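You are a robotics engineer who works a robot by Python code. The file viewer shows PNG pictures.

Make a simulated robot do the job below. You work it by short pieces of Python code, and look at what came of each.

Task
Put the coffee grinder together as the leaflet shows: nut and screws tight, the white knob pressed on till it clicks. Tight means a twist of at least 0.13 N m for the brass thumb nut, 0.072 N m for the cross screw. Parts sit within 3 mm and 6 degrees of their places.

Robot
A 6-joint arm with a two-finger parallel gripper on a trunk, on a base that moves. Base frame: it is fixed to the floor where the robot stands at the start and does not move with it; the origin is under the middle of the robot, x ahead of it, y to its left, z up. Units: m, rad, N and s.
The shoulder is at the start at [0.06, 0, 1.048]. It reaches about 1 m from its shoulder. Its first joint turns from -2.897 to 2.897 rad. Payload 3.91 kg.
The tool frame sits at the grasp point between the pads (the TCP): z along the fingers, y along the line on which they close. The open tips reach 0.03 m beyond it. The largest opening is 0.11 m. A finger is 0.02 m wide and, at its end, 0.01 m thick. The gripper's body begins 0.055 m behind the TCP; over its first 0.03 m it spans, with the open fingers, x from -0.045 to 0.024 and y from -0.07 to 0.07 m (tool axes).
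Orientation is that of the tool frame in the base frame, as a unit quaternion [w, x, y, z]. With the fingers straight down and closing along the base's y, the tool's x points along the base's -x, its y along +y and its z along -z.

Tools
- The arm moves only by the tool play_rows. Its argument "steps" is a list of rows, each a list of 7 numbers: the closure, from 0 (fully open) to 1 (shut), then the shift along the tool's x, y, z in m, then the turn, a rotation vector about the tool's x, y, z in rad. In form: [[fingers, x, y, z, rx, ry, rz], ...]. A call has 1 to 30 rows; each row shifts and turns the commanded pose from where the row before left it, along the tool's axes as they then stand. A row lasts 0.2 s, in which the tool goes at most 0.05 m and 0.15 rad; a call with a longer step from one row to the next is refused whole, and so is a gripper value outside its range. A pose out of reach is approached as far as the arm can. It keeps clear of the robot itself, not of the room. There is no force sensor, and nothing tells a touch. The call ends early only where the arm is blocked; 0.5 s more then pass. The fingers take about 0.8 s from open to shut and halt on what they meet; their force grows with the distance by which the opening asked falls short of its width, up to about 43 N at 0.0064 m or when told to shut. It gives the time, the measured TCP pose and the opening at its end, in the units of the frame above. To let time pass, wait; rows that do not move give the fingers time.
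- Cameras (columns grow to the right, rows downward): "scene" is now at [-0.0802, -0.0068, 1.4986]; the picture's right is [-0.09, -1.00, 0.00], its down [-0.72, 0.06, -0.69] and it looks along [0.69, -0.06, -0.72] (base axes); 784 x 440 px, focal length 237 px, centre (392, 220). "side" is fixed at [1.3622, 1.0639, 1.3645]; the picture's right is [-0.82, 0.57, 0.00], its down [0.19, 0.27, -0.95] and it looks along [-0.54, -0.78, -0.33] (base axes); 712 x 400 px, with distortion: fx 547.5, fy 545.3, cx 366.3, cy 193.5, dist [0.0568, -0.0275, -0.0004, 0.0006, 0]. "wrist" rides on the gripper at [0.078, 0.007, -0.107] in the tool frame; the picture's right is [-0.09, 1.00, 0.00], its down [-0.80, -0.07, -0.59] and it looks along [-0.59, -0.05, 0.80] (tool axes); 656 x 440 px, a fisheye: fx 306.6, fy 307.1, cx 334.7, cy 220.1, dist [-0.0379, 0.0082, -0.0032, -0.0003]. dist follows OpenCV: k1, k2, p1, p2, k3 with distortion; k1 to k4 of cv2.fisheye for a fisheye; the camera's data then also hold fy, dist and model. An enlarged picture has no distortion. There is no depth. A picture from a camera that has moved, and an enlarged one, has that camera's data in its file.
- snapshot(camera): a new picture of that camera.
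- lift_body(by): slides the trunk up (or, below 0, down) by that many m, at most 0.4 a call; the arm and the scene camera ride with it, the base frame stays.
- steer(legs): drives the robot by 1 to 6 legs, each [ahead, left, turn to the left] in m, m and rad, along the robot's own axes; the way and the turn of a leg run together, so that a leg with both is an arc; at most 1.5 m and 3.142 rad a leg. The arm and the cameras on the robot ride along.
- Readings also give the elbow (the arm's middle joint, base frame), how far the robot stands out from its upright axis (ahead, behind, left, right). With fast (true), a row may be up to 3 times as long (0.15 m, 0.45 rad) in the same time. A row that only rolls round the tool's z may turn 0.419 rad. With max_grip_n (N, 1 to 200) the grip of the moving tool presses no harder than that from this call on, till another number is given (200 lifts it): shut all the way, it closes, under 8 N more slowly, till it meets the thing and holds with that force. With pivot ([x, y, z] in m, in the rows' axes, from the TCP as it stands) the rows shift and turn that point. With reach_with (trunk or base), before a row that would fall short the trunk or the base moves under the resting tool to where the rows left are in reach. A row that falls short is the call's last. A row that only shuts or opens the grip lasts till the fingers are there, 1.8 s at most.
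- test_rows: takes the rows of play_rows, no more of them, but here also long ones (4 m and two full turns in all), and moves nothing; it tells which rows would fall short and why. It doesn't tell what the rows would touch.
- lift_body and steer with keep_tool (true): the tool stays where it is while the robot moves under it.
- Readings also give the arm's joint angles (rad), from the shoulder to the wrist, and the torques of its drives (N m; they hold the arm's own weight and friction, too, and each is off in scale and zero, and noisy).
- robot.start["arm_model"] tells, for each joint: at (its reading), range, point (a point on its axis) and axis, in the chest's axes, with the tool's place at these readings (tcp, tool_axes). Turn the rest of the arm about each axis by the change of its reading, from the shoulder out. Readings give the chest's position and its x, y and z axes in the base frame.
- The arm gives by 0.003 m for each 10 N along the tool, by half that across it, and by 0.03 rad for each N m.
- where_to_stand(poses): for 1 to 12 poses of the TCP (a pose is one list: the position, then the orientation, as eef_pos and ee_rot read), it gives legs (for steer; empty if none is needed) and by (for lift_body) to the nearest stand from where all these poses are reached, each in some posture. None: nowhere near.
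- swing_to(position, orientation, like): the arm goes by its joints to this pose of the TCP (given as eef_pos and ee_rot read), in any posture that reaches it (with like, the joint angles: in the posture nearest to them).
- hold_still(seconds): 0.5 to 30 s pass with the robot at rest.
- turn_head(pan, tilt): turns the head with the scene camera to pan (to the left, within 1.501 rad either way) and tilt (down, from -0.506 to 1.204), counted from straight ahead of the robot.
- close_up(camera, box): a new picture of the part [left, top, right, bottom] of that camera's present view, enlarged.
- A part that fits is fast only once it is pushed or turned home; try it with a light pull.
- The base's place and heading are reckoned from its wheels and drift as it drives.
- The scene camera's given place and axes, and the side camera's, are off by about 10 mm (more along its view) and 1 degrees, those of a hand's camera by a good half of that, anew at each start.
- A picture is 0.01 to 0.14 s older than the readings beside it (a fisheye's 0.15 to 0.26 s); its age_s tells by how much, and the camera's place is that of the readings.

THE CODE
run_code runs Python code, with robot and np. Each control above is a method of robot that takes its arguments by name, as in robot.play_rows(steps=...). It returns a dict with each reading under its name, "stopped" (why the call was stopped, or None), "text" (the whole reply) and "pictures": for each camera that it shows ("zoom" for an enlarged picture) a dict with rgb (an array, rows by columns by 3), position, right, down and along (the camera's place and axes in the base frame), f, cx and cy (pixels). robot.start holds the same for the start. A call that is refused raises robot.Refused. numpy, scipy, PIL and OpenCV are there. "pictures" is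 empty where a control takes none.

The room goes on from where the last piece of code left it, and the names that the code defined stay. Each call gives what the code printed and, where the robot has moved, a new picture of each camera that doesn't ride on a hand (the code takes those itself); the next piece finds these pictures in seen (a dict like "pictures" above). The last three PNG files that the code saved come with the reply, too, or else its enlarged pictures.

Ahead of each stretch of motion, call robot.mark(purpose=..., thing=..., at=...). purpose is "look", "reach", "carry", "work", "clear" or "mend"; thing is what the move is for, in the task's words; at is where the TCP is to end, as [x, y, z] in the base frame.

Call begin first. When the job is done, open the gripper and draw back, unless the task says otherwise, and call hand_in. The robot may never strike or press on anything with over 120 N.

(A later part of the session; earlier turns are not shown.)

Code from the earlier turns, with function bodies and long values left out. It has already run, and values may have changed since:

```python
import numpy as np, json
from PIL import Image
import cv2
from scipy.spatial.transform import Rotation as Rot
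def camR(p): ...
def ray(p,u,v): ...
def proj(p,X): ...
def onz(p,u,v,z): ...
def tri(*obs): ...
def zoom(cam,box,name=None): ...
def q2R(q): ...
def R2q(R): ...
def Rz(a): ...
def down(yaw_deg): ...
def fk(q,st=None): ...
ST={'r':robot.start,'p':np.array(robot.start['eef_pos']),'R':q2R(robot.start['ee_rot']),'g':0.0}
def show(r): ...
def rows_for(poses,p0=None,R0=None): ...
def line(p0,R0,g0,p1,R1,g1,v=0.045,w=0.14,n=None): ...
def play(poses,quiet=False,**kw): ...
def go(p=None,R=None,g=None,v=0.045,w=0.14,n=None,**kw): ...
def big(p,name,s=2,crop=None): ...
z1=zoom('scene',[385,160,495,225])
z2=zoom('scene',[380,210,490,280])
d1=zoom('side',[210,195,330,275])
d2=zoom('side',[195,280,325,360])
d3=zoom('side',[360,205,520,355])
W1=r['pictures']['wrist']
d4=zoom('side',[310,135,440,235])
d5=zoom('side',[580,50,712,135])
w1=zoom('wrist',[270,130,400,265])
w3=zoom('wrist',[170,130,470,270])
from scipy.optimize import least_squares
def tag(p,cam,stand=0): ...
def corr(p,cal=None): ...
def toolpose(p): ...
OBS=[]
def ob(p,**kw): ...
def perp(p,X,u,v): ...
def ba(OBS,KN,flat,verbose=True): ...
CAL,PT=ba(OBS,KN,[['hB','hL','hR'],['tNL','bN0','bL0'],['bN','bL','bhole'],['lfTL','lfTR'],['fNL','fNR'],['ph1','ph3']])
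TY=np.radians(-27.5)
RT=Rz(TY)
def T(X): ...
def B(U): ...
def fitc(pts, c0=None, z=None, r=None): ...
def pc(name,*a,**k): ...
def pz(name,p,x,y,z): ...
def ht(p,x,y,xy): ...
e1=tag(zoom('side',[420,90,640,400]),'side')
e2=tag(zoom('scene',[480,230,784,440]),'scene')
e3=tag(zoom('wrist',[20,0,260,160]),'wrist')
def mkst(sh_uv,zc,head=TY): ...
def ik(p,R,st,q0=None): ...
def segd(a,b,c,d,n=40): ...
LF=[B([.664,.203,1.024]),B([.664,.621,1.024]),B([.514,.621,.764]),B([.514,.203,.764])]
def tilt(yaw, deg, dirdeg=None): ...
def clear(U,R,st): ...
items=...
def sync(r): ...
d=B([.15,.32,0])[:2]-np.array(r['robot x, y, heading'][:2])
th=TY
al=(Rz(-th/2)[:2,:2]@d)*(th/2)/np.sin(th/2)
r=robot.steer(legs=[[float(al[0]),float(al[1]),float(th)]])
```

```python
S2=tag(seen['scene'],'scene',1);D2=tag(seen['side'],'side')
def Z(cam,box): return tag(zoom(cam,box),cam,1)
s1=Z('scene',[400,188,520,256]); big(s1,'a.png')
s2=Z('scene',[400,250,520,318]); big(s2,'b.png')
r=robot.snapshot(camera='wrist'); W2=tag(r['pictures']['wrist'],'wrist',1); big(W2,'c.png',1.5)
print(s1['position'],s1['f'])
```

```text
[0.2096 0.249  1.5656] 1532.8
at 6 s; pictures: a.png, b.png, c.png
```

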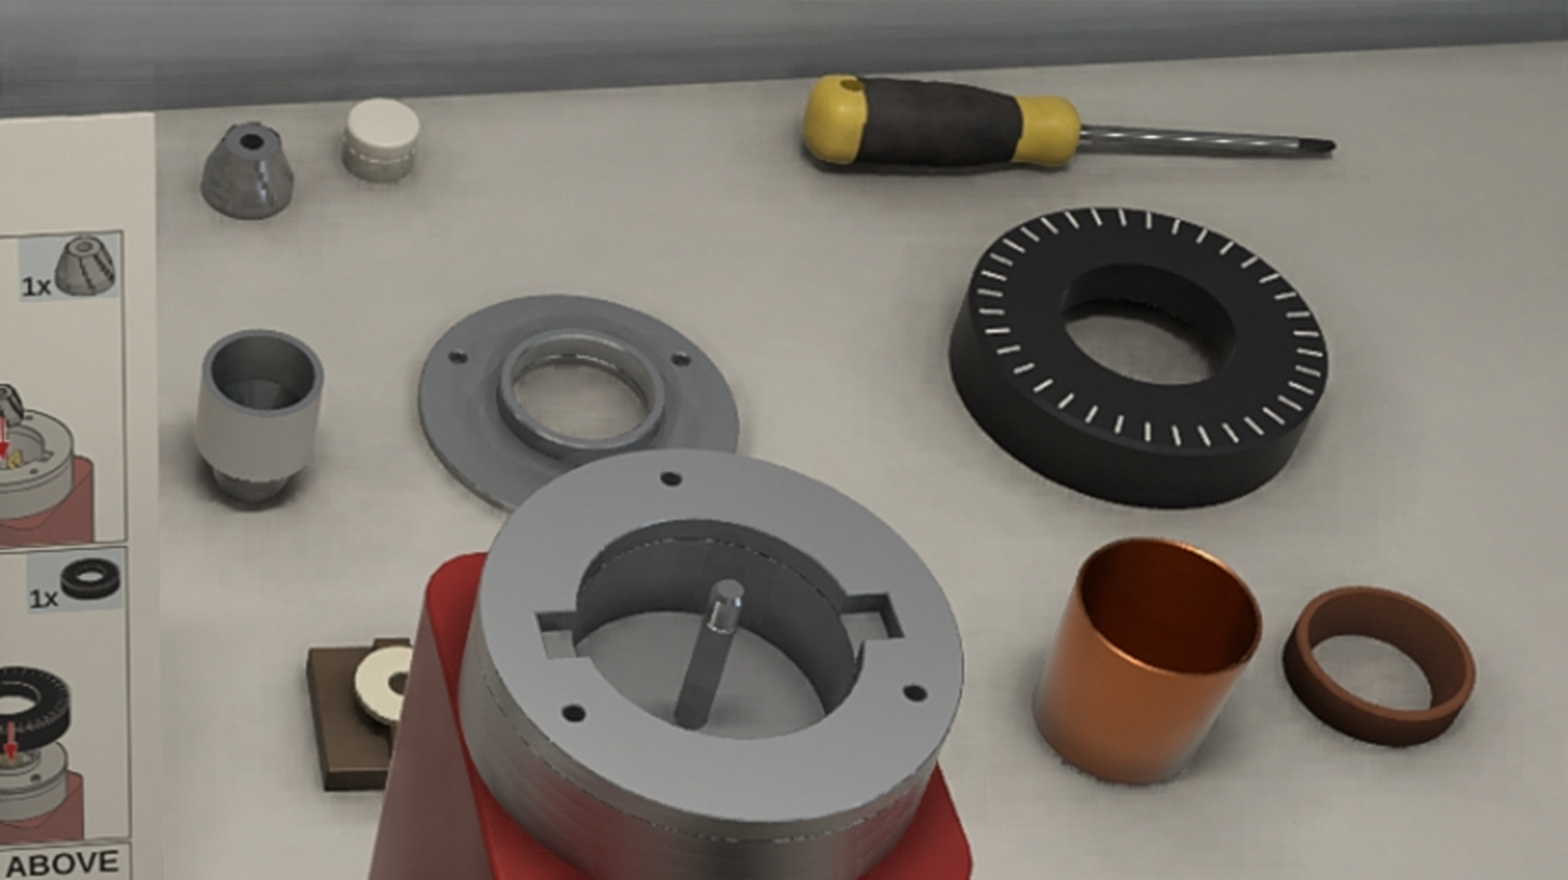

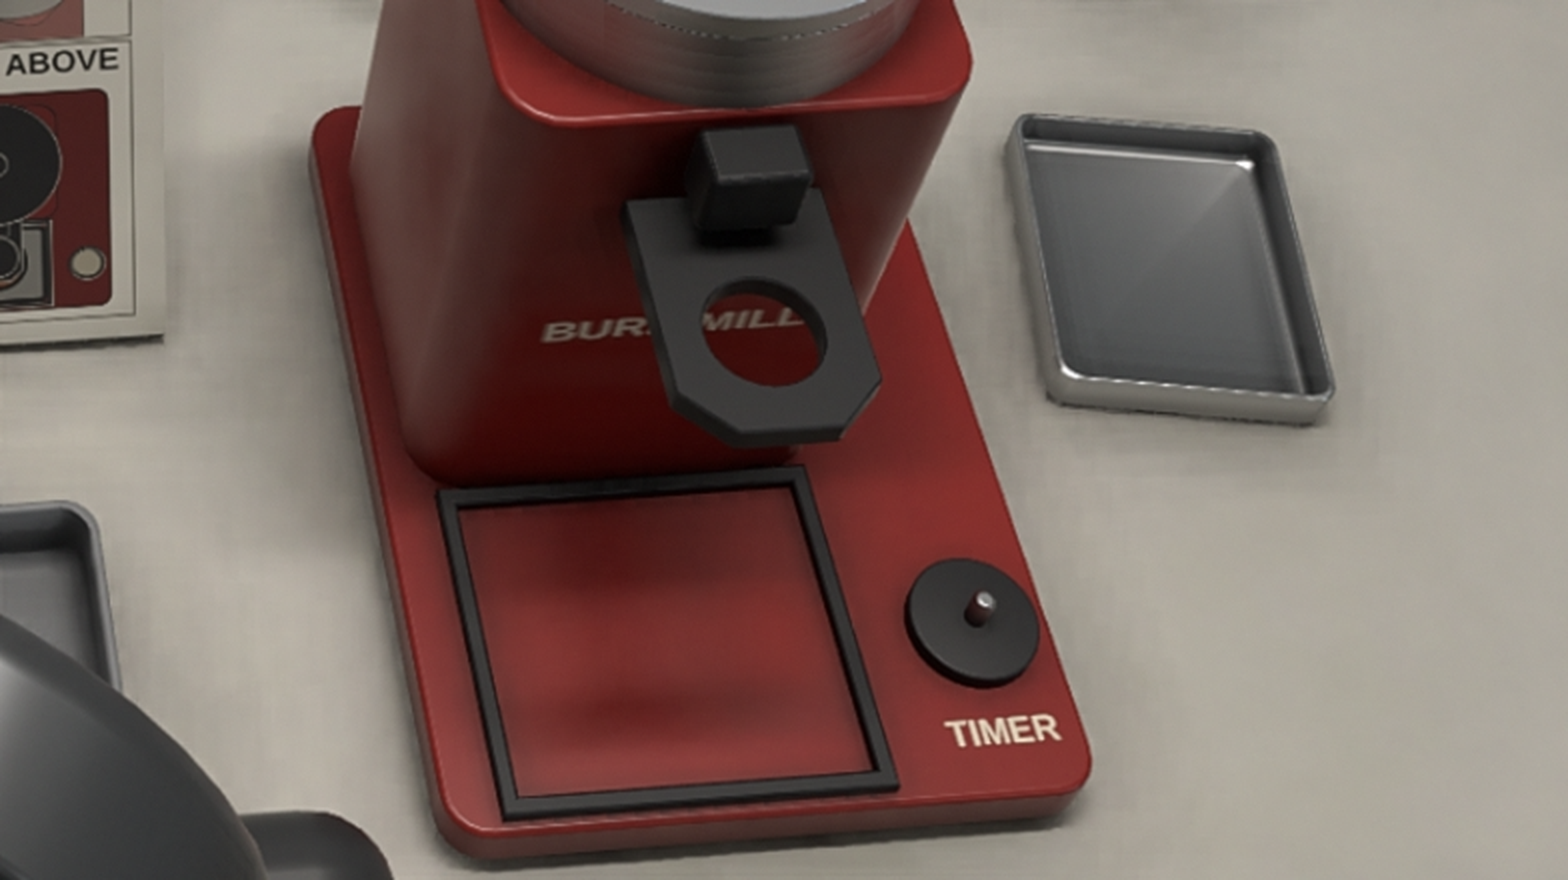

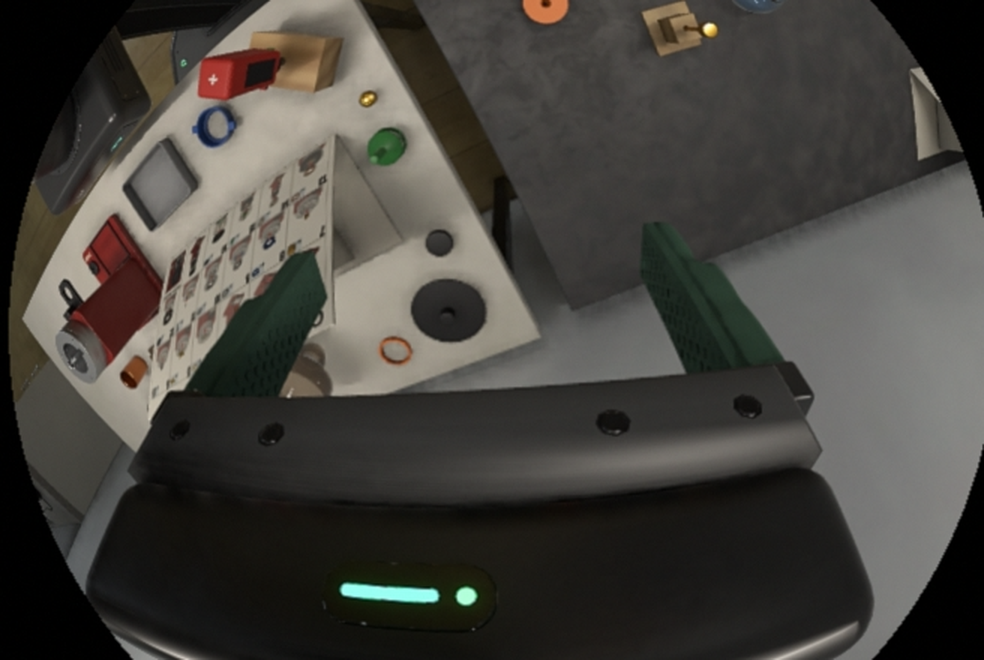

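```python
w4=Z('wrist',[120,5,290,130]); big(w4,'a.png',1.5)
w5=Z('wrist',[210,120,370,260]); big(w5,'b.png',1.5)
d6=tag(zoom('side',[330,0,480,120]),'side'); big(d6,'c.png',2)
```

```text
at 6 s; pictures: a.png, b.png, c.png
```

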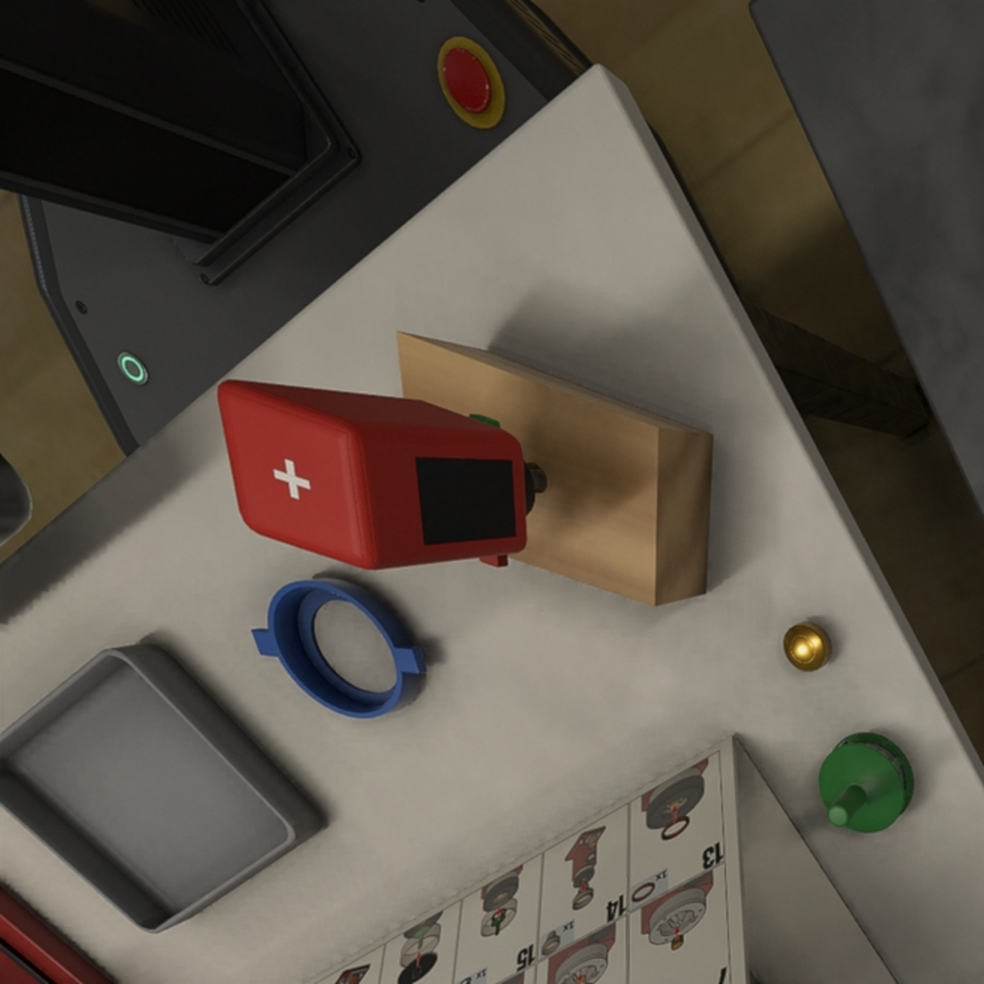

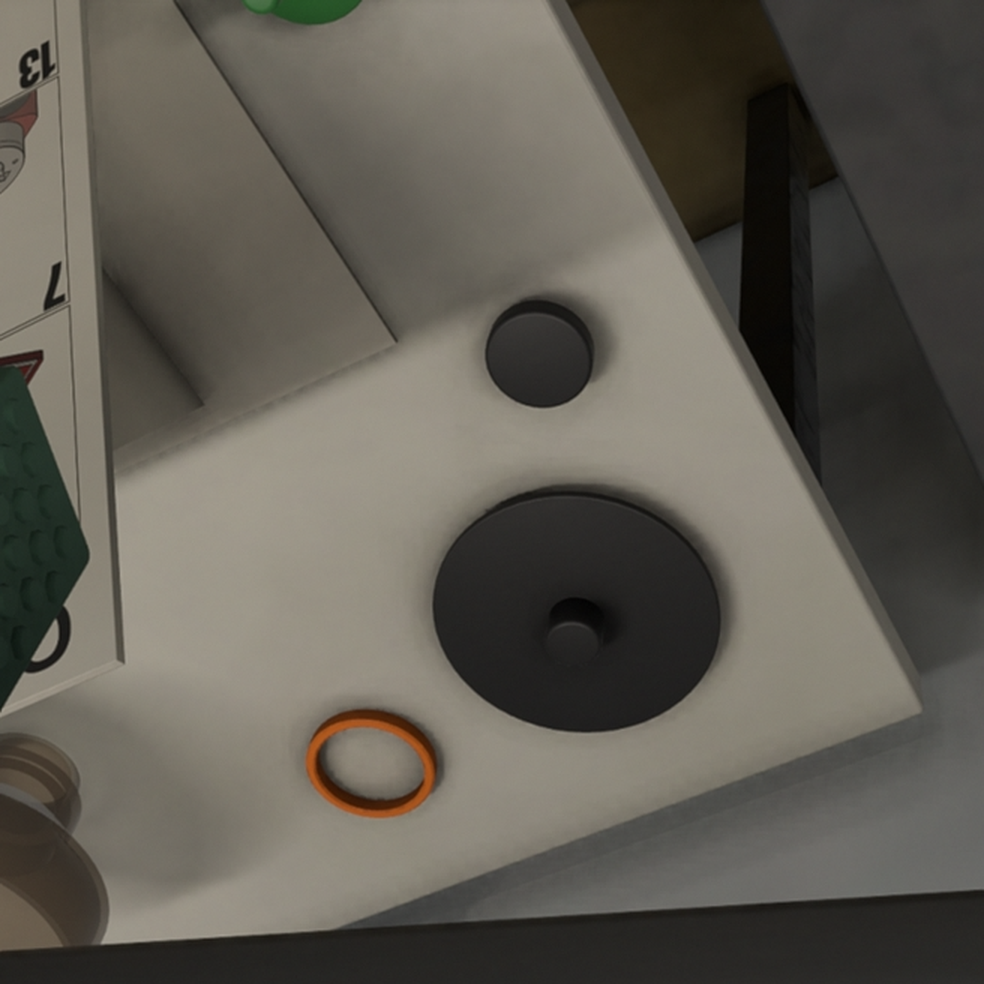

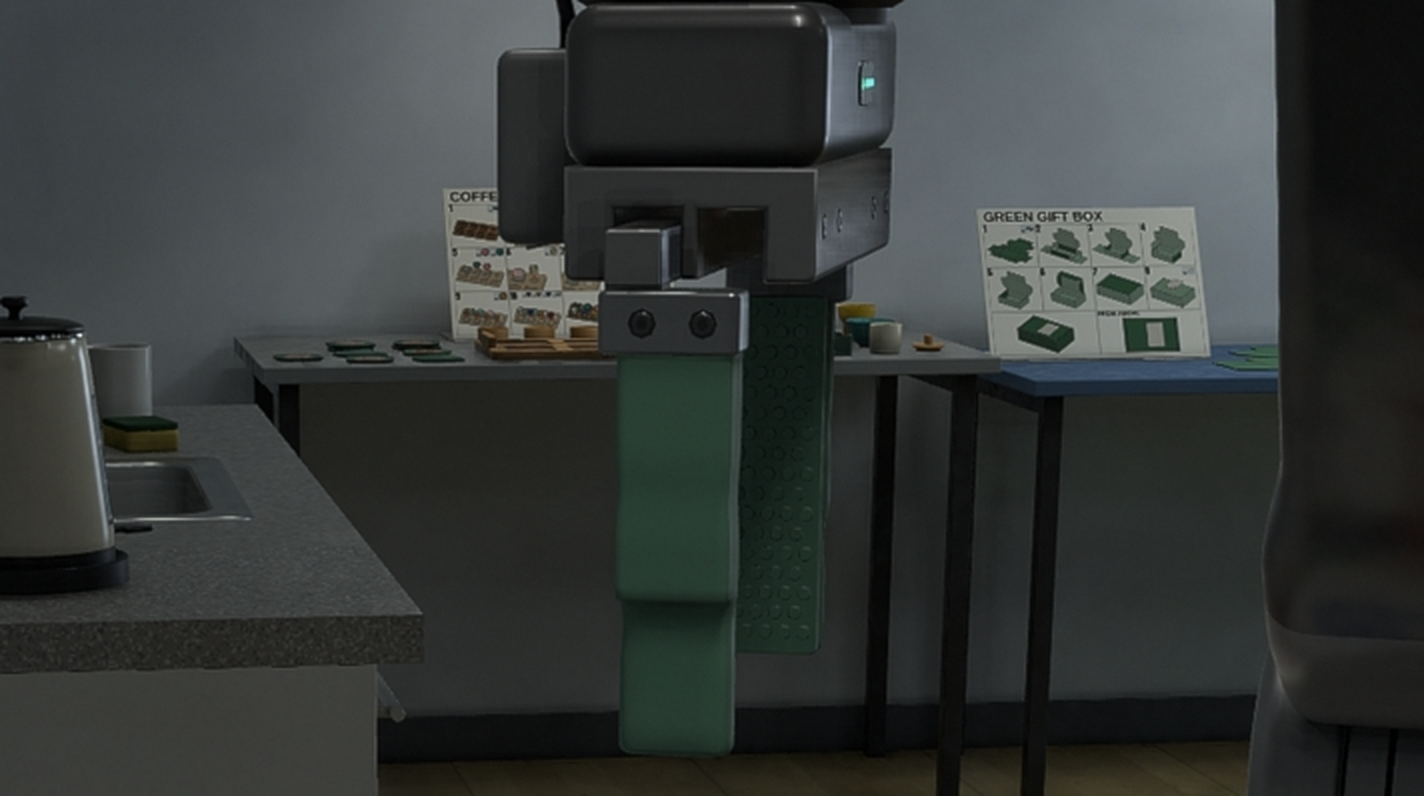

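```python
CAL['st0']=np.zeros(3)
def st0(c,X,R=None):
    Q=Rz(c[2]); X2=Q@X+np.array([c[0],c[1],0]); return X2 if R is None else (X2,Q@R)
def corr(p,cal=None):
    cal=cal or CAL; c=cal[p['cam']]; R=camR(p).T; U,_,Vt=np.linalg.svd(R);R=U@Vt
    R2=R@Rot.from_rotvec(c[3:]).as_matrix(); q=dict(p); pos=np.array(p['position'])+R@c[:3]
    if p['cam']!='side' and p['stand']==0: pos,R2=st0(cal['st0'],pos,R2)
    q['position']=pos; q['right'],q['down'],q['along']=R2.T
    return q
def ob(p,s=2,**kw):
    for k,uv in kw.items(): OBS.append((p,k,uv[0]/s,uv[1]/s))
ob(s1,hB=(671,479),hL=(574,713),hR=(915,692),shaft=(729,590),knob=(382,122),cone=(252,141),ph1=(458,356),ph2=(681,359),lfTR=(154,113),spout=(263,372))
ob(d1,spout=(837,215))
ob(s2,post=(984,601),brk=(764,332),fFL=(437,491),fFR=(805,465),fNR=(899,786),fNL=(503,816))
ob(w4,1.5,bN=(397,331),bL=(659,424),bF=(655,604),bL0=(713,433),bF0=(706,593),tNL=(597,65),nut=(805,651),stop=(838,816),lfBL=(731,737),dtop=(292,479))
ob(d3,dtop=(900,62)); ob(d2,foot=(1226,470),captop=(1102,566),lidtop=(508,413))
ob(w5,1.5,lfTL=(119,663),foot=(396,342),captop=(539,359),lidtop=(573,644))
KT=[]
for uv,X in [((217,534),(1,-1)),((263,662),(-1,-1)),((1116,464),(1,1)),((1100,603),(-1,1))]: KT.append((w3,W1,(X[0]*.01,X[1]*.055,.03),uv[0]/2,uv[1]/2,0.0006))
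for uv,X in [((330,576),(-.01,-.055,.03)),((420,573),(.01,-.055,.03)),((730,687),(-.01,.055,.03))]: KT.append((d5,W1,X,uv[0]/2,uv[1]/2,0.001))
for uv,X in [((677,754),(0,.061,.03)),((819,652),(.01,-.055,.03))]: KT.append((d6,W2,X,uv[0]/2,uv[1]/2,0.0008))
FLAT=[['hB','hL','hR'],['tNL','bN0','bL0','bF0'],['bN','bL','bhole','bF'],['lfTL','lfTR'],['fNL','fNR','fFL','fFR'],['ph1','ph3','ph2']]
def ba(verbose=True,thr=.0008):
    names=sorted({o[1] for o in OBS}); names=[n for n in names if sum(o[1]==n for o in OBS)>1]
    X0=[tri(*[(corr(p),u,v) for p,k,u,v in OBS if k==n])[0] for n in names]
    x0=np.concatenate([CAL['scene'],CAL['side'],CAL['wrist'],CAL['st0'],np.ravel(X0)])
    pre=[]
    for p,k,u,v in OBS:
        if k in names: pre.append((p,names.index(k),camR(p)@ray(p,u,v)[1]))
    prk=[(p,toolpose(w),w['stand'],np.array(X),camR(p)@ray(p,u,v)[1],s) for p,w,X,u,v,s in KT]
    def f(x,det=False):
        cal={'scene':x[:6],'side':x[6:12],'wrist':x[12:18],'st0':x[18:21]}; P=x[21:].reshape(-1,3); cc={}
        res=[x[:3]/.008,x[3:6]/.012,x[6:9]/.008,x[9:12]/.012,x[12:15]/.005,x[15:18]/.008,x[18:21]/.02]
        def e_(p,X,d):
            if id(p) not in cc: q=corr(p,cal); cc[id(p)]=(camR(q),q['position'])
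            R,o=cc[id(p)]; c=R@(X-o); return c-d*(c@d)
        for p,i,d in pre:
            e=e_(p,P[i],d); res.append(e/(.0004 if p.get('near') else .0007))
            if det and np.linalg.norm(e)>thr: print(p['cam'],p['stand'],names[i],(e*1000).round(1))
        for p,(tp,tR),sd,X,d,s in prk:
            Xw=tp+tR@X
            if sd==0: Xw=st0(cal['st0'],Xw)
            e=e_(p,Xw,d); res.append(e/s)
            if det: print('known',p['cam'],(e*1000).round(1))
        for g in FLAT:
            z=np.array([P[names.index(k)][2] for k in g]); res.append((z-z.mean())/.0003)
        return np.concatenate(res)
    s=least_squares(f,x0,loss='soft_l1',x_scale=.001,max_nfev=25); x=s.x; f(x,verbose)
    return {'scene':x[:6],'side':x[6:12],'wrist':x[12:18],'st0':x[18:21]},dict(zip(names,x[21:].reshape(-1,3)))
CAL,PT=ba()
print(CAL)
for k,v in PT.items(): print(k,T(v))
```

```text
wrist 0 bL [ 0.7 -0.4 -0. ]
wrist 0 bL0 [ 0.2 -0.9 -0. ]
wrist 0 nut [-0.1  1.4 -0. ]
side 0 bN0 [-0.4 -0.8  0.3]
side 0 nut [-0.3  0.8 -0.1]
scene 0 stop [-0.8  0.5 -0.2]
wrist 1 bL [-0.6  0.8  0.2]
wrist 1 nut [-0.6 -0.6 -0.6]
known wrist [ 0.1 -0.3 -0. ]
known wrist [0.7 0.6 0.3]
known wrist [-0.3 -0.7 -0.1]
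known wrist [-0.4  0.1  0.1]
known side [ 1.   0.5 -0.4]
known side [ 0.2  0.1 -0.1]
known side [-0.6  0.3  0.3]
known side [ 0.3 -1.  -0.1]
known side [-0.7 -0.4  0. ]
{'scene': array([-0.0002,  0.0072,  0.0091, -0.0099, -0.008 , -0.0082]), 'side': array([ 0.0024, -0.0028,  0.0043, -0.0008, -0.0025,  0.0048]), 'wrist': array([ 0.0075,  0.0036,  0.0053, -0.0053,  0.0046,  0.0022]), 'st0': array([0.0015, 0.0035, 0.0026])}
bF [0.453  0.6572 0.8305]
bF0 [0.4531 0.6564 0.7608]
bL [0.4018 0.7039 0.8306]
bL0 [0.4021 0.7036 0.7609]
bN [0.3316 0.6268 0.8305]
bN0 [0.332  0.6269 0.7607]
bhole [0.3923 0.6415 0.8305]
brk [0.4155 0.093  0.9257]
captop [0.7304 0.6775 0.7778]
cone [0.9145 0.124  0.7861]
dtop [0.3933 0.6415 0.987 ]
fFL [0.4516 0.1431 0.7846]
fFR [0.452  0.0428 0.7847]
fNL [0.3634 0.1438 0.7846]
fNR [0.3642 0.043  0.7847]
foot [0.706  0.6267 0.7642]
hB [0.5552 0.0935 0.9964]
hL [0.486  0.1332 0.9964]
hR [0.4864 0.0537 0.9963]
knob [0.927  0.0719 0.7808]
lfBL [0.5152 0.6259 0.7663]
lfTL [0.6645 0.6268 1.0257]
lfTR [0.6641 0.2083 1.0257]
lidtop [0.8436 0.6302 0.7909]
nut [0.4972 0.6931 0.7779]
ph1 [0.817  0.0629 0.7667]
ph2 [ 0.8098 -0.0162  0.7667]
ph3 [0.7447 0.0295 0.7666]
post [0.4052 0.0107 0.797 ]
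rburr [0.91   0.2018 0.7776]
sc1 [ 0.653  -0.0137  0.7892]
sc2 [0.6548 0.0263 0.7894]
shaft [0.5089 0.0936 1.0086]
spout [0.7698 0.1446 0.8139]
stop [0.5683 0.6842 0.8449]
tNL [0.2851 0.7395 0.7606]
at 6 s; pictures: none, as the robot has not moved
```

```python
def over(p,name,circles=(),points=(),s=2,crop=None,lines=()):
    q=corr(p); im=np.array(Image.fromarray(p['rgb']).resize((int(p['rgb'].shape[1]*s),int(p['rgb'].shape[0]*s)),Image.LANCZOS))
    for c in circles:
        a=np.linspace(0,2*np.pi,48,endpoint=False); A=np.stack([np.cos(a),np.sin(a),0*a],1)*c[1]
        if len(c)>2: A=A@c[2].T
        for u,v in proj(q,np.array(c[0])+A)*s: cv2.circle(im,(int(round(u*8-4)),int(round(v*8-4))),8,(0,255,0),-1,cv2.LINE_AA,3)
    for X in points:
        u,v=proj(q,X)[0]*s; cv2.drawMarker(im,(int(u),int(v)),(255,0,255),cv2.MARKER_CROSS,12,1)
    for L in lines:
        uv=proj(q,np.array(L))*s; cv2.polylines(im,[np.round(uv*8-4).astype(np.int32)],False,(0,255,255),1,cv2.LINE_AA,3)
    im=Image.fromarray(im)
    if crop: im=im.crop(crop)
    im.save(name)
c,r_=pc('spout top',[(s1,[(202,368),(323,378),(260,329),(263,417)]),(d1,[(762,222),(910,208),(837,192),(840,245)])],c0=[0,0,.814])
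pc('spout in',[(s1,[(210,368),(315,378),(260,336),(263,410)]),(d1,[(775,220),(899,210)])],c0=[0,0,.814])
print('shoulder z',ht(s1,255,479,c-r_*B([1,-.2,0])),ht(d1,840,347,c+r_*B([.25,.97,0])))
pc('spout foot',[(s1,[(217,490),(250,505),(287,488)]),(d1,[(892,380),(875,392)])],z=.761)
pc('bracket hole',[(s2,[(700,322),(827,342),(752,278),(777,386)]),(z2,[(471,205),(587,214),(533,169),(524,252)]),(d4,[(923,257),(998,257)])],c0=[0,0,.925])
pc('knob',[(s1,[(345,120),(420,124),(381,98),(383,148)]),(z1,[(903,215),(981,222)]),(d1,[(250,262),(348,256)])],c0=[0,0,.78])
pc('disc',[(s2,[(908,612),(1040,630),(965,559),(985,682)]),(z2,[(702,660),(822,665),(763,610)]),(d4,[(897,545),(984,545)])],c0=[0,0,.786])
for k,uv in dict(FL=(457,504),FR=(790,481),NR=(878,769),NL=(516,797)).items(): pz('frame in '+k,s2,*uv,.7847)
for zt in (.774,):
  for nm,p,l in [('far',s2,[(1040,114),(1255,129)]),('right',s2,[(1282,160),(1333,375)]),('near',s2,[(1075,377),(1315,399)]),('left',s2,[(1017,140),(1055,355)]),('far',z2,[(1135,351),(1340,443)]),('right',z2,[(1347,478),(1260,645)]),('near',z2,[(1012,550),(1230,663)]),('left',z2,[(1105,360),(1007,525)])]:
    print(nm,[T(onz(corr(p),x/2,y/2,zt))[:2] for x,y in l])
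print('tray bottom',T(onz(corr(s2),1180/2,412/2,.761)),T(onz(corr(z2),1110/2,632/2,.761)))
print('base top',tri((corr(s2),1003/2,731/2),(corr(z2),731/2,752/2),(corr(d4),1011/2,551/2)))
print('bracket tips',pz('',s2,738,433,.9257),pz('',s2,840,428,.9257),pz('',s2,673,393,.9257),pz('',s2,880,378,.9257),pz('',s2,626,201,.9257))
print('block',T(tri((corr(s2),808/2,172/2),(corr(z2),610/2,82/2))[0]))
```

```text
spout top base [ 0.7501 -0.2274  0.8129] table [0.7703 0.1447 0.8129] dia 0.0408 e 0.0007
spout in base [ 0.7496 -0.2271  0.8139] table [0.7698 0.1447 0.8139] dia 0.0345 e 0.0003
shoulder z [ 0.7331 -0.2152  0.7832] [ 0.7591 -0.21    0.7822]
spout foot base [ 0.7522 -0.23    0.761 ] table [0.7735 0.1433 0.761 ] dia 0.0300 e 0.0029
bracket hole base [ 0.412  -0.1095  0.9251] table [0.416  0.0931 0.9251] dia 0.0282 e 0.0006
knob base [ 0.8551 -0.364   0.7815] table [0.9266 0.0719 0.7815] dia 0.0283 e 0.0001
disc base [ 0.3641 -0.1778  0.7857] table [0.405  0.0104 0.7857] dia 0.0337 e 0.0005
frame in FL [ 0.4611 -0.0835  0.7847] [0.4476 0.1389 0.7847]
frame in FR [ 0.4189 -0.1647  0.7847] [0.4477 0.0474 0.7847]
frame in NR [ 0.3481 -0.1289  0.7847] [0.3683 0.0464 0.7847]
frame in NL [ 0.3909 -0.0461  0.7847] [0.368  0.1396 0.7847]
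far [array([ 0.5652, -0.0641]), array([ 0.5552, -0.1269])]
right [array([ 0.544 , -0.1309]), array([ 0.4736, -0.1182])]
near [array([ 0.4782, -0.0453]), array([ 0.4666, -0.1103])]
left [array([ 0.5566, -0.0542]), array([ 0.4854, -0.0419])]
far [array([ 0.5656, -0.0613]), array([ 0.555 , -0.1247])]
right [array([ 0.5427, -0.1287]), array([ 0.474 , -0.1158])]
near [array([ 0.478 , -0.0441]), array([ 0.4646, -0.1092])]
left [array([ 0.5584, -0.0536]), array([ 0.4861, -0.0407])]
tray bottom [ 0.472  -0.0775  0.761 ] [ 0.4711 -0.0768  0.761 ]
base top (array([ 0.3392, -0.165 ,  0.781 ]), [0.0001, 0.0, 0.0002])
 [ 0.3956 -0.0871  0.9257] [0.3911 0.1054 0.9257]
 [ 0.3845 -0.1074  0.9257] [0.3906 0.0822 0.9257]
 [ 0.4108 -0.0813  0.9257] [0.4019 0.1175 0.9257]
 [ 0.3889 -0.1239  0.9257] [0.4022 0.0697 0.9257]
 [ 0.455  -0.1056  0.9257] [0.4524 0.1164 0.9257]
bracket tips [ 0.3956 -0.0871  0.9257] [ 0.3845 -0.1074  0.9257] [ 0.4108 -0.0813  0.9257] [ 0.3889 -0.1239  0.9257] [ 0.455  -0.1056  0.9257]
block [0.4395 0.0823 0.954 ]
at 6 s; pictures: none, as the robot has not moved
```

```python
def sdbox(P,lo,hi):
    lo=np.array(lo);hi=np.array(hi); q=np.abs(P-(lo+hi)/2)-(hi-lo)/2
    return np.linalg.norm(np.maximum(q,0),axis=1)+np.minimum(q.max(1),0)
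def sdcyl(P,c,r,z0,z1):
    q=np.stack([np.linalg.norm(P[:,:2]-c,axis=1)-r,np.abs(P[:,2]-(z0+z1)/2)-(z1-z0)/2],1)
    return np.linalg.norm(np.maximum(q,0),axis=1)+np.minimum(q.max(1),0)
def sdleaf(P):
    a=np.array([.515,.762]);b=np.array([.6645,1.026]);e=b-a;Q=P[:,[0,2]];t=np.clip((Q-a)@e/(e@e),0,1)
    d=np.linalg.norm(Q-a-t[:,None]*e,axis=1)-.002; dv=np.maximum(np.abs(P[:,1]-.4175)-.2095,0)
    return np.hypot(np.maximum(d,0),dv)
OBST={'leaflet':sdleaf,'stand':lambda P:sdbox(P,[.6,.24,.76],[.70,.59,.93]),'wall':lambda P:.982-P[:,0],'table':lambda P:sdbox(P,[.284,-.56,.73],[.96,.74,.761]),
 'column':lambda P:sdbox(P,[.464,.049,.76],[.554,.139,.95])-.012,'head':lambda P:sdcyl(P,[.509,.0935],.056,.96,.9965),'shaft':lambda P:sdcyl(P,[.509,.0935],.004,.96,1.009),
 'bracket':lambda P:sdbox(P,[.391,.07,.917],[.452,.117,.926]),'block':lambda P:sdbox(P,[.439,.081,.93],[.452,.105,.954]),'gbase':lambda P:sdbox(P,[.357,-.012,.76],[.575,.157,.781]),
 'driver':lambda P:sdcyl(P,[.393,.6415],.031,.83,.988),'wood':lambda P:sdcyl(P,[.393,.6415],.062,.76,.831),'hopper':lambda P:sdcyl(P,[.816,.355],.06,.76,.87),
 'stopper':lambda P:sdcyl(P,[.568,.684],.024,.76,.845),'cup':lambda P:sdcyl(P,[.643,-.117],.028,.76,.821),'dial':lambda P:sdcyl(P,[.791,-.17],.06,.76,.79),'scrap':lambda P:sdbox(P,[.33,.225,.76],[.46,.375,.79])}
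def grid(lo,hi,n): return np.stack(np.meshgrid(*[np.linspace(a,b,k) for a,b,k in zip(lo,hi,n)]),-1).reshape(-1,3)
def handpts(gap):
    h=gap/2; F=[]
    for s in (1,-1): F+=[grid([-.01,s*h,.005],[.01,s*(h+.01),.03],[3,2,3]),grid([-.012,s*h,-.055],[.012,s*(h+.018),.003],[3,2,5])]
    return {'finger':(np.vstack(F),0),'body':(grid([-.045,-.07,-.118],[.024,.07,-.055],[5,11,5]),0),'cam':(np.array([[.085,.007,-.118],[.055,.007,-.135]]),.028),
            'wrist':(np.array([[0,0,z] for z in (-.15,-.175,-.205)]),.052)}
def check(poses,skip=(),held=None,thr=.02,step=1):
    st=ST['r']; q=np.array(st['joint angles'],float); worst={}; qs=[]
    for i,(p,R,g) in enumerate(poses):
        if i%step and i!=len(poses)-1: continue
        q,e=ik(p,R,st,q); qs.append(q.copy()); pts=fk(q,st)[2]
        if e>.001: print('IK miss',i,round(e,4))
        parts={k:((P@R.T+p)@RT,r) for k,(P,r) in handpts(max(.11*(1-g),0) if held is None else held).items()}
        parts['fore']=((pts[5]+(pts[4]-pts[5])*np.linspace(0,1.35,24)[:,None])@RT,.048)
        for k,(P,r) in parts.items():
            for o,f in OBST.items():
                if o in skip: continue
                d=f(P).min()-r
                if d<thr and d<worst.get((k,o),(9,))[0]: worst[(k,o)]=(round(float(d),3),i)
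    qs=np.array(qs); print('n',len(poses),'close:',worst,'\n qmin',qs.min(0).round(2),'qmax',qs.max(0).round(2))
def path(wps,v=.045,w=.14,rad=.05,p0=None,R0=None,g0=None,end=2):
    # wps: (U table coords, R, g); corners rounded; orientation follows along
    P=[ST['p'] if p0 is None else p0]+[B(a[0]) for a in wps]; Rs=[ST['R'] if R0 is None else R0]+[a[1] for a in wps]; G=[a[2] for a in wps]
    dn=[]
    for i in range(len(wps)):
        rv=Rot.from_matrix(Rs[i+1]@Rs[i].T).as_rotvec(); L=max(np.linalg.norm(P[i+1]-P[i]),np.linalg.norm(rv)*v/w,1e-4); n=max(1,int(L/.002))
        dn+=[(P[i]+(P[i+1]-P[i])*k/n,Rot.from_rotvec(rv*k/n).as_matrix()@Rs[i],G[i]) for k in range(0 if i==0 else 1,n+1)]
    X=np.array([d[0] for d in dn]); N=len(X); m=int(rad/.002); Y=X.copy()
    for i in range(N):
        k=min(m,i,N-1-i); Y[i]=X[i-k:i+k+1].mean(0)
    c=np.r_[0,np.cumsum([max(np.linalg.norm(Y[i+1]-Y[i])/v,Rot.from_matrix(dn[i+1][1]@dn[i][1].T).magnitude()/w) for i in range(N-1)])]
    tot=c[-1]; ws=[]
    n=1
    while True:
        ws=np.ones(n); 
        if n>=3: ws[0]=.6
        for j in range(min(end,n-1)): ws[-1-j]=(j+1)/(end+1)
        if ws.sum()>=tot*1.03: break
        n+=1
    s=np.cumsum(ws)/ws.sum()*tot; out=[]
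    for x in s:
        f=np.interp(x,c,np.arange(N)); i=min(int(f),N-2); a=f-i
        rv=Rot.from_matrix(dn[i+1][1]@dn[i][1].T).as_rotvec()
        out.append((Y[i]*(1-a)+Y[i+1]*a,Rot.from_rotvec(rv*a).as_matrix()@dn[i][1],dn[i+1][2]))
    out[-1]=(P[-1],Rs[-1],G[-1]); return out
def G(gap): return float(np.clip(1-gap/.11,0,1))
def show(r):
    R=q2R(r['ee_rot'])
    print('t',r['time_s'],'U',T(r['eef_pos']),'gap',r['finger_gap'],'stop',r['stopped'],'err',(T(np.array(r['eef_pos'])-ST['p'])*1000).round(1),'rot',T(Rot.from_matrix(R@ST['R'].T).as_rotvec()).round(3),'chest z',r['chest position'][2])
    print('  q',r['joint angles'],'tau',r['joint torques'])
pp=path([((.68,.2,1.16),tilt(0,0),G(.07)),((.70,.12,1.13),tilt(0,0),G(.07))])
check(pp)
pq=path([((.77,.145,.90),tilt(0,0),G(.07)),((.77,.145,.82),tilt(0,0),G(.07))],p0=pp[-1][0],R0=pp[-1][1]); check(pp[-1:]+pq)
robot.mark(purpose='reach',thing='grey spout',at=B([.77,.145,.82]).tolist())
r=play(pp)
r=robot.snapshot(camera='wrist'); W3=tag(r['pictures']['wrist'],'wrist',1); big(W3,'a.png',1.5)
```

```text
n 19 close: {} 
 qmin [-1.04  0.35  0.    0.71 -0.    1.25 -0.27] qmax [0.27 0.72 0.   1.47 0.   1.71 1.38]
n 10 close: {} 
 qmin [ 0.2   0.6   0.    1.22  0.    0.74 -0.27] qmax [ 0.27  1.18  0.    1.32  0.    1.25 -0.2 ]
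t 10.3 U [0.7003 0.1186 1.1277] gap 0.0696 stop None err [ 0.3 -1.4 -2.3] rot [ 0.004  0.001 -0.003] chest z 1.1153
  q [0.272, 0.602, 0.0, 1.3, 0.002, 1.241, -0.269] tau [-0.55, -28.04, -0.26, -8.78, -1.16, -0.1, 0.03]
at 10 s; pictures: scene, side, a.png
```

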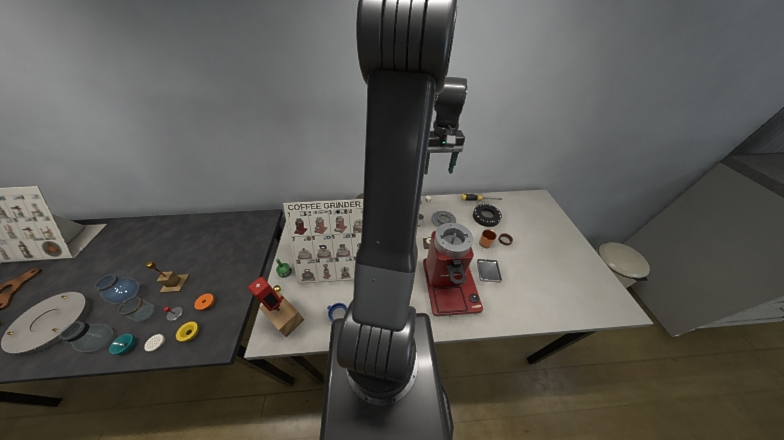

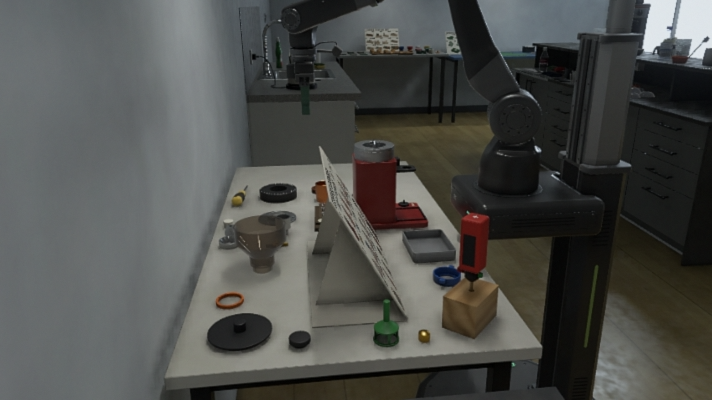

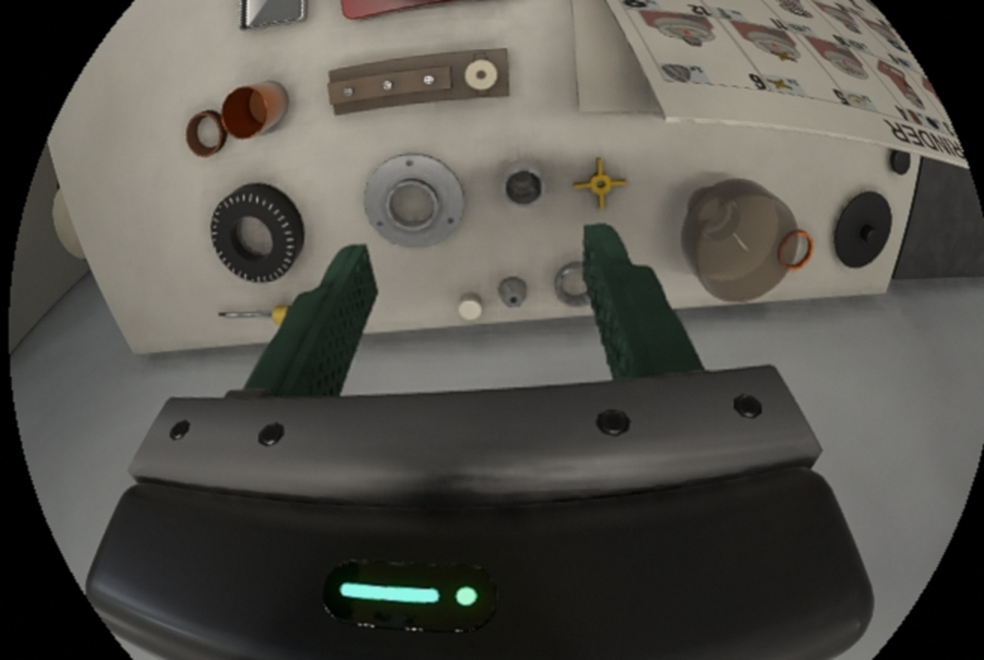

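```python
w6=Z('wrist',[210,15,430,170]); big(w6,'a.png',2)
w7=Z('wrist',[290,85,430,225]); big(w7,'b.png',2)
d7=tag(zoom('side',[255,0,400,120]),'side'); 
tp,tR=toolpose(W3)
over(d7,'c.png',points=[tp+tR@np.array(x) for x in [(0,.035,.03),(0,0,-.205),(.078,.007,-.107),(-.045,0,-.06),(-.05,0,-.205),(-.05,0,-.15),(0.1,0,-.107)]]+[fk(ST['r']['joint angles'])[2][4]])
print(T(tp),T(ST['p']))
```

```text
[0.6987 0.119  1.1298] [0.7  0.12 1.13]
at 10 s; pictures: a.png, b.png, c.png
```

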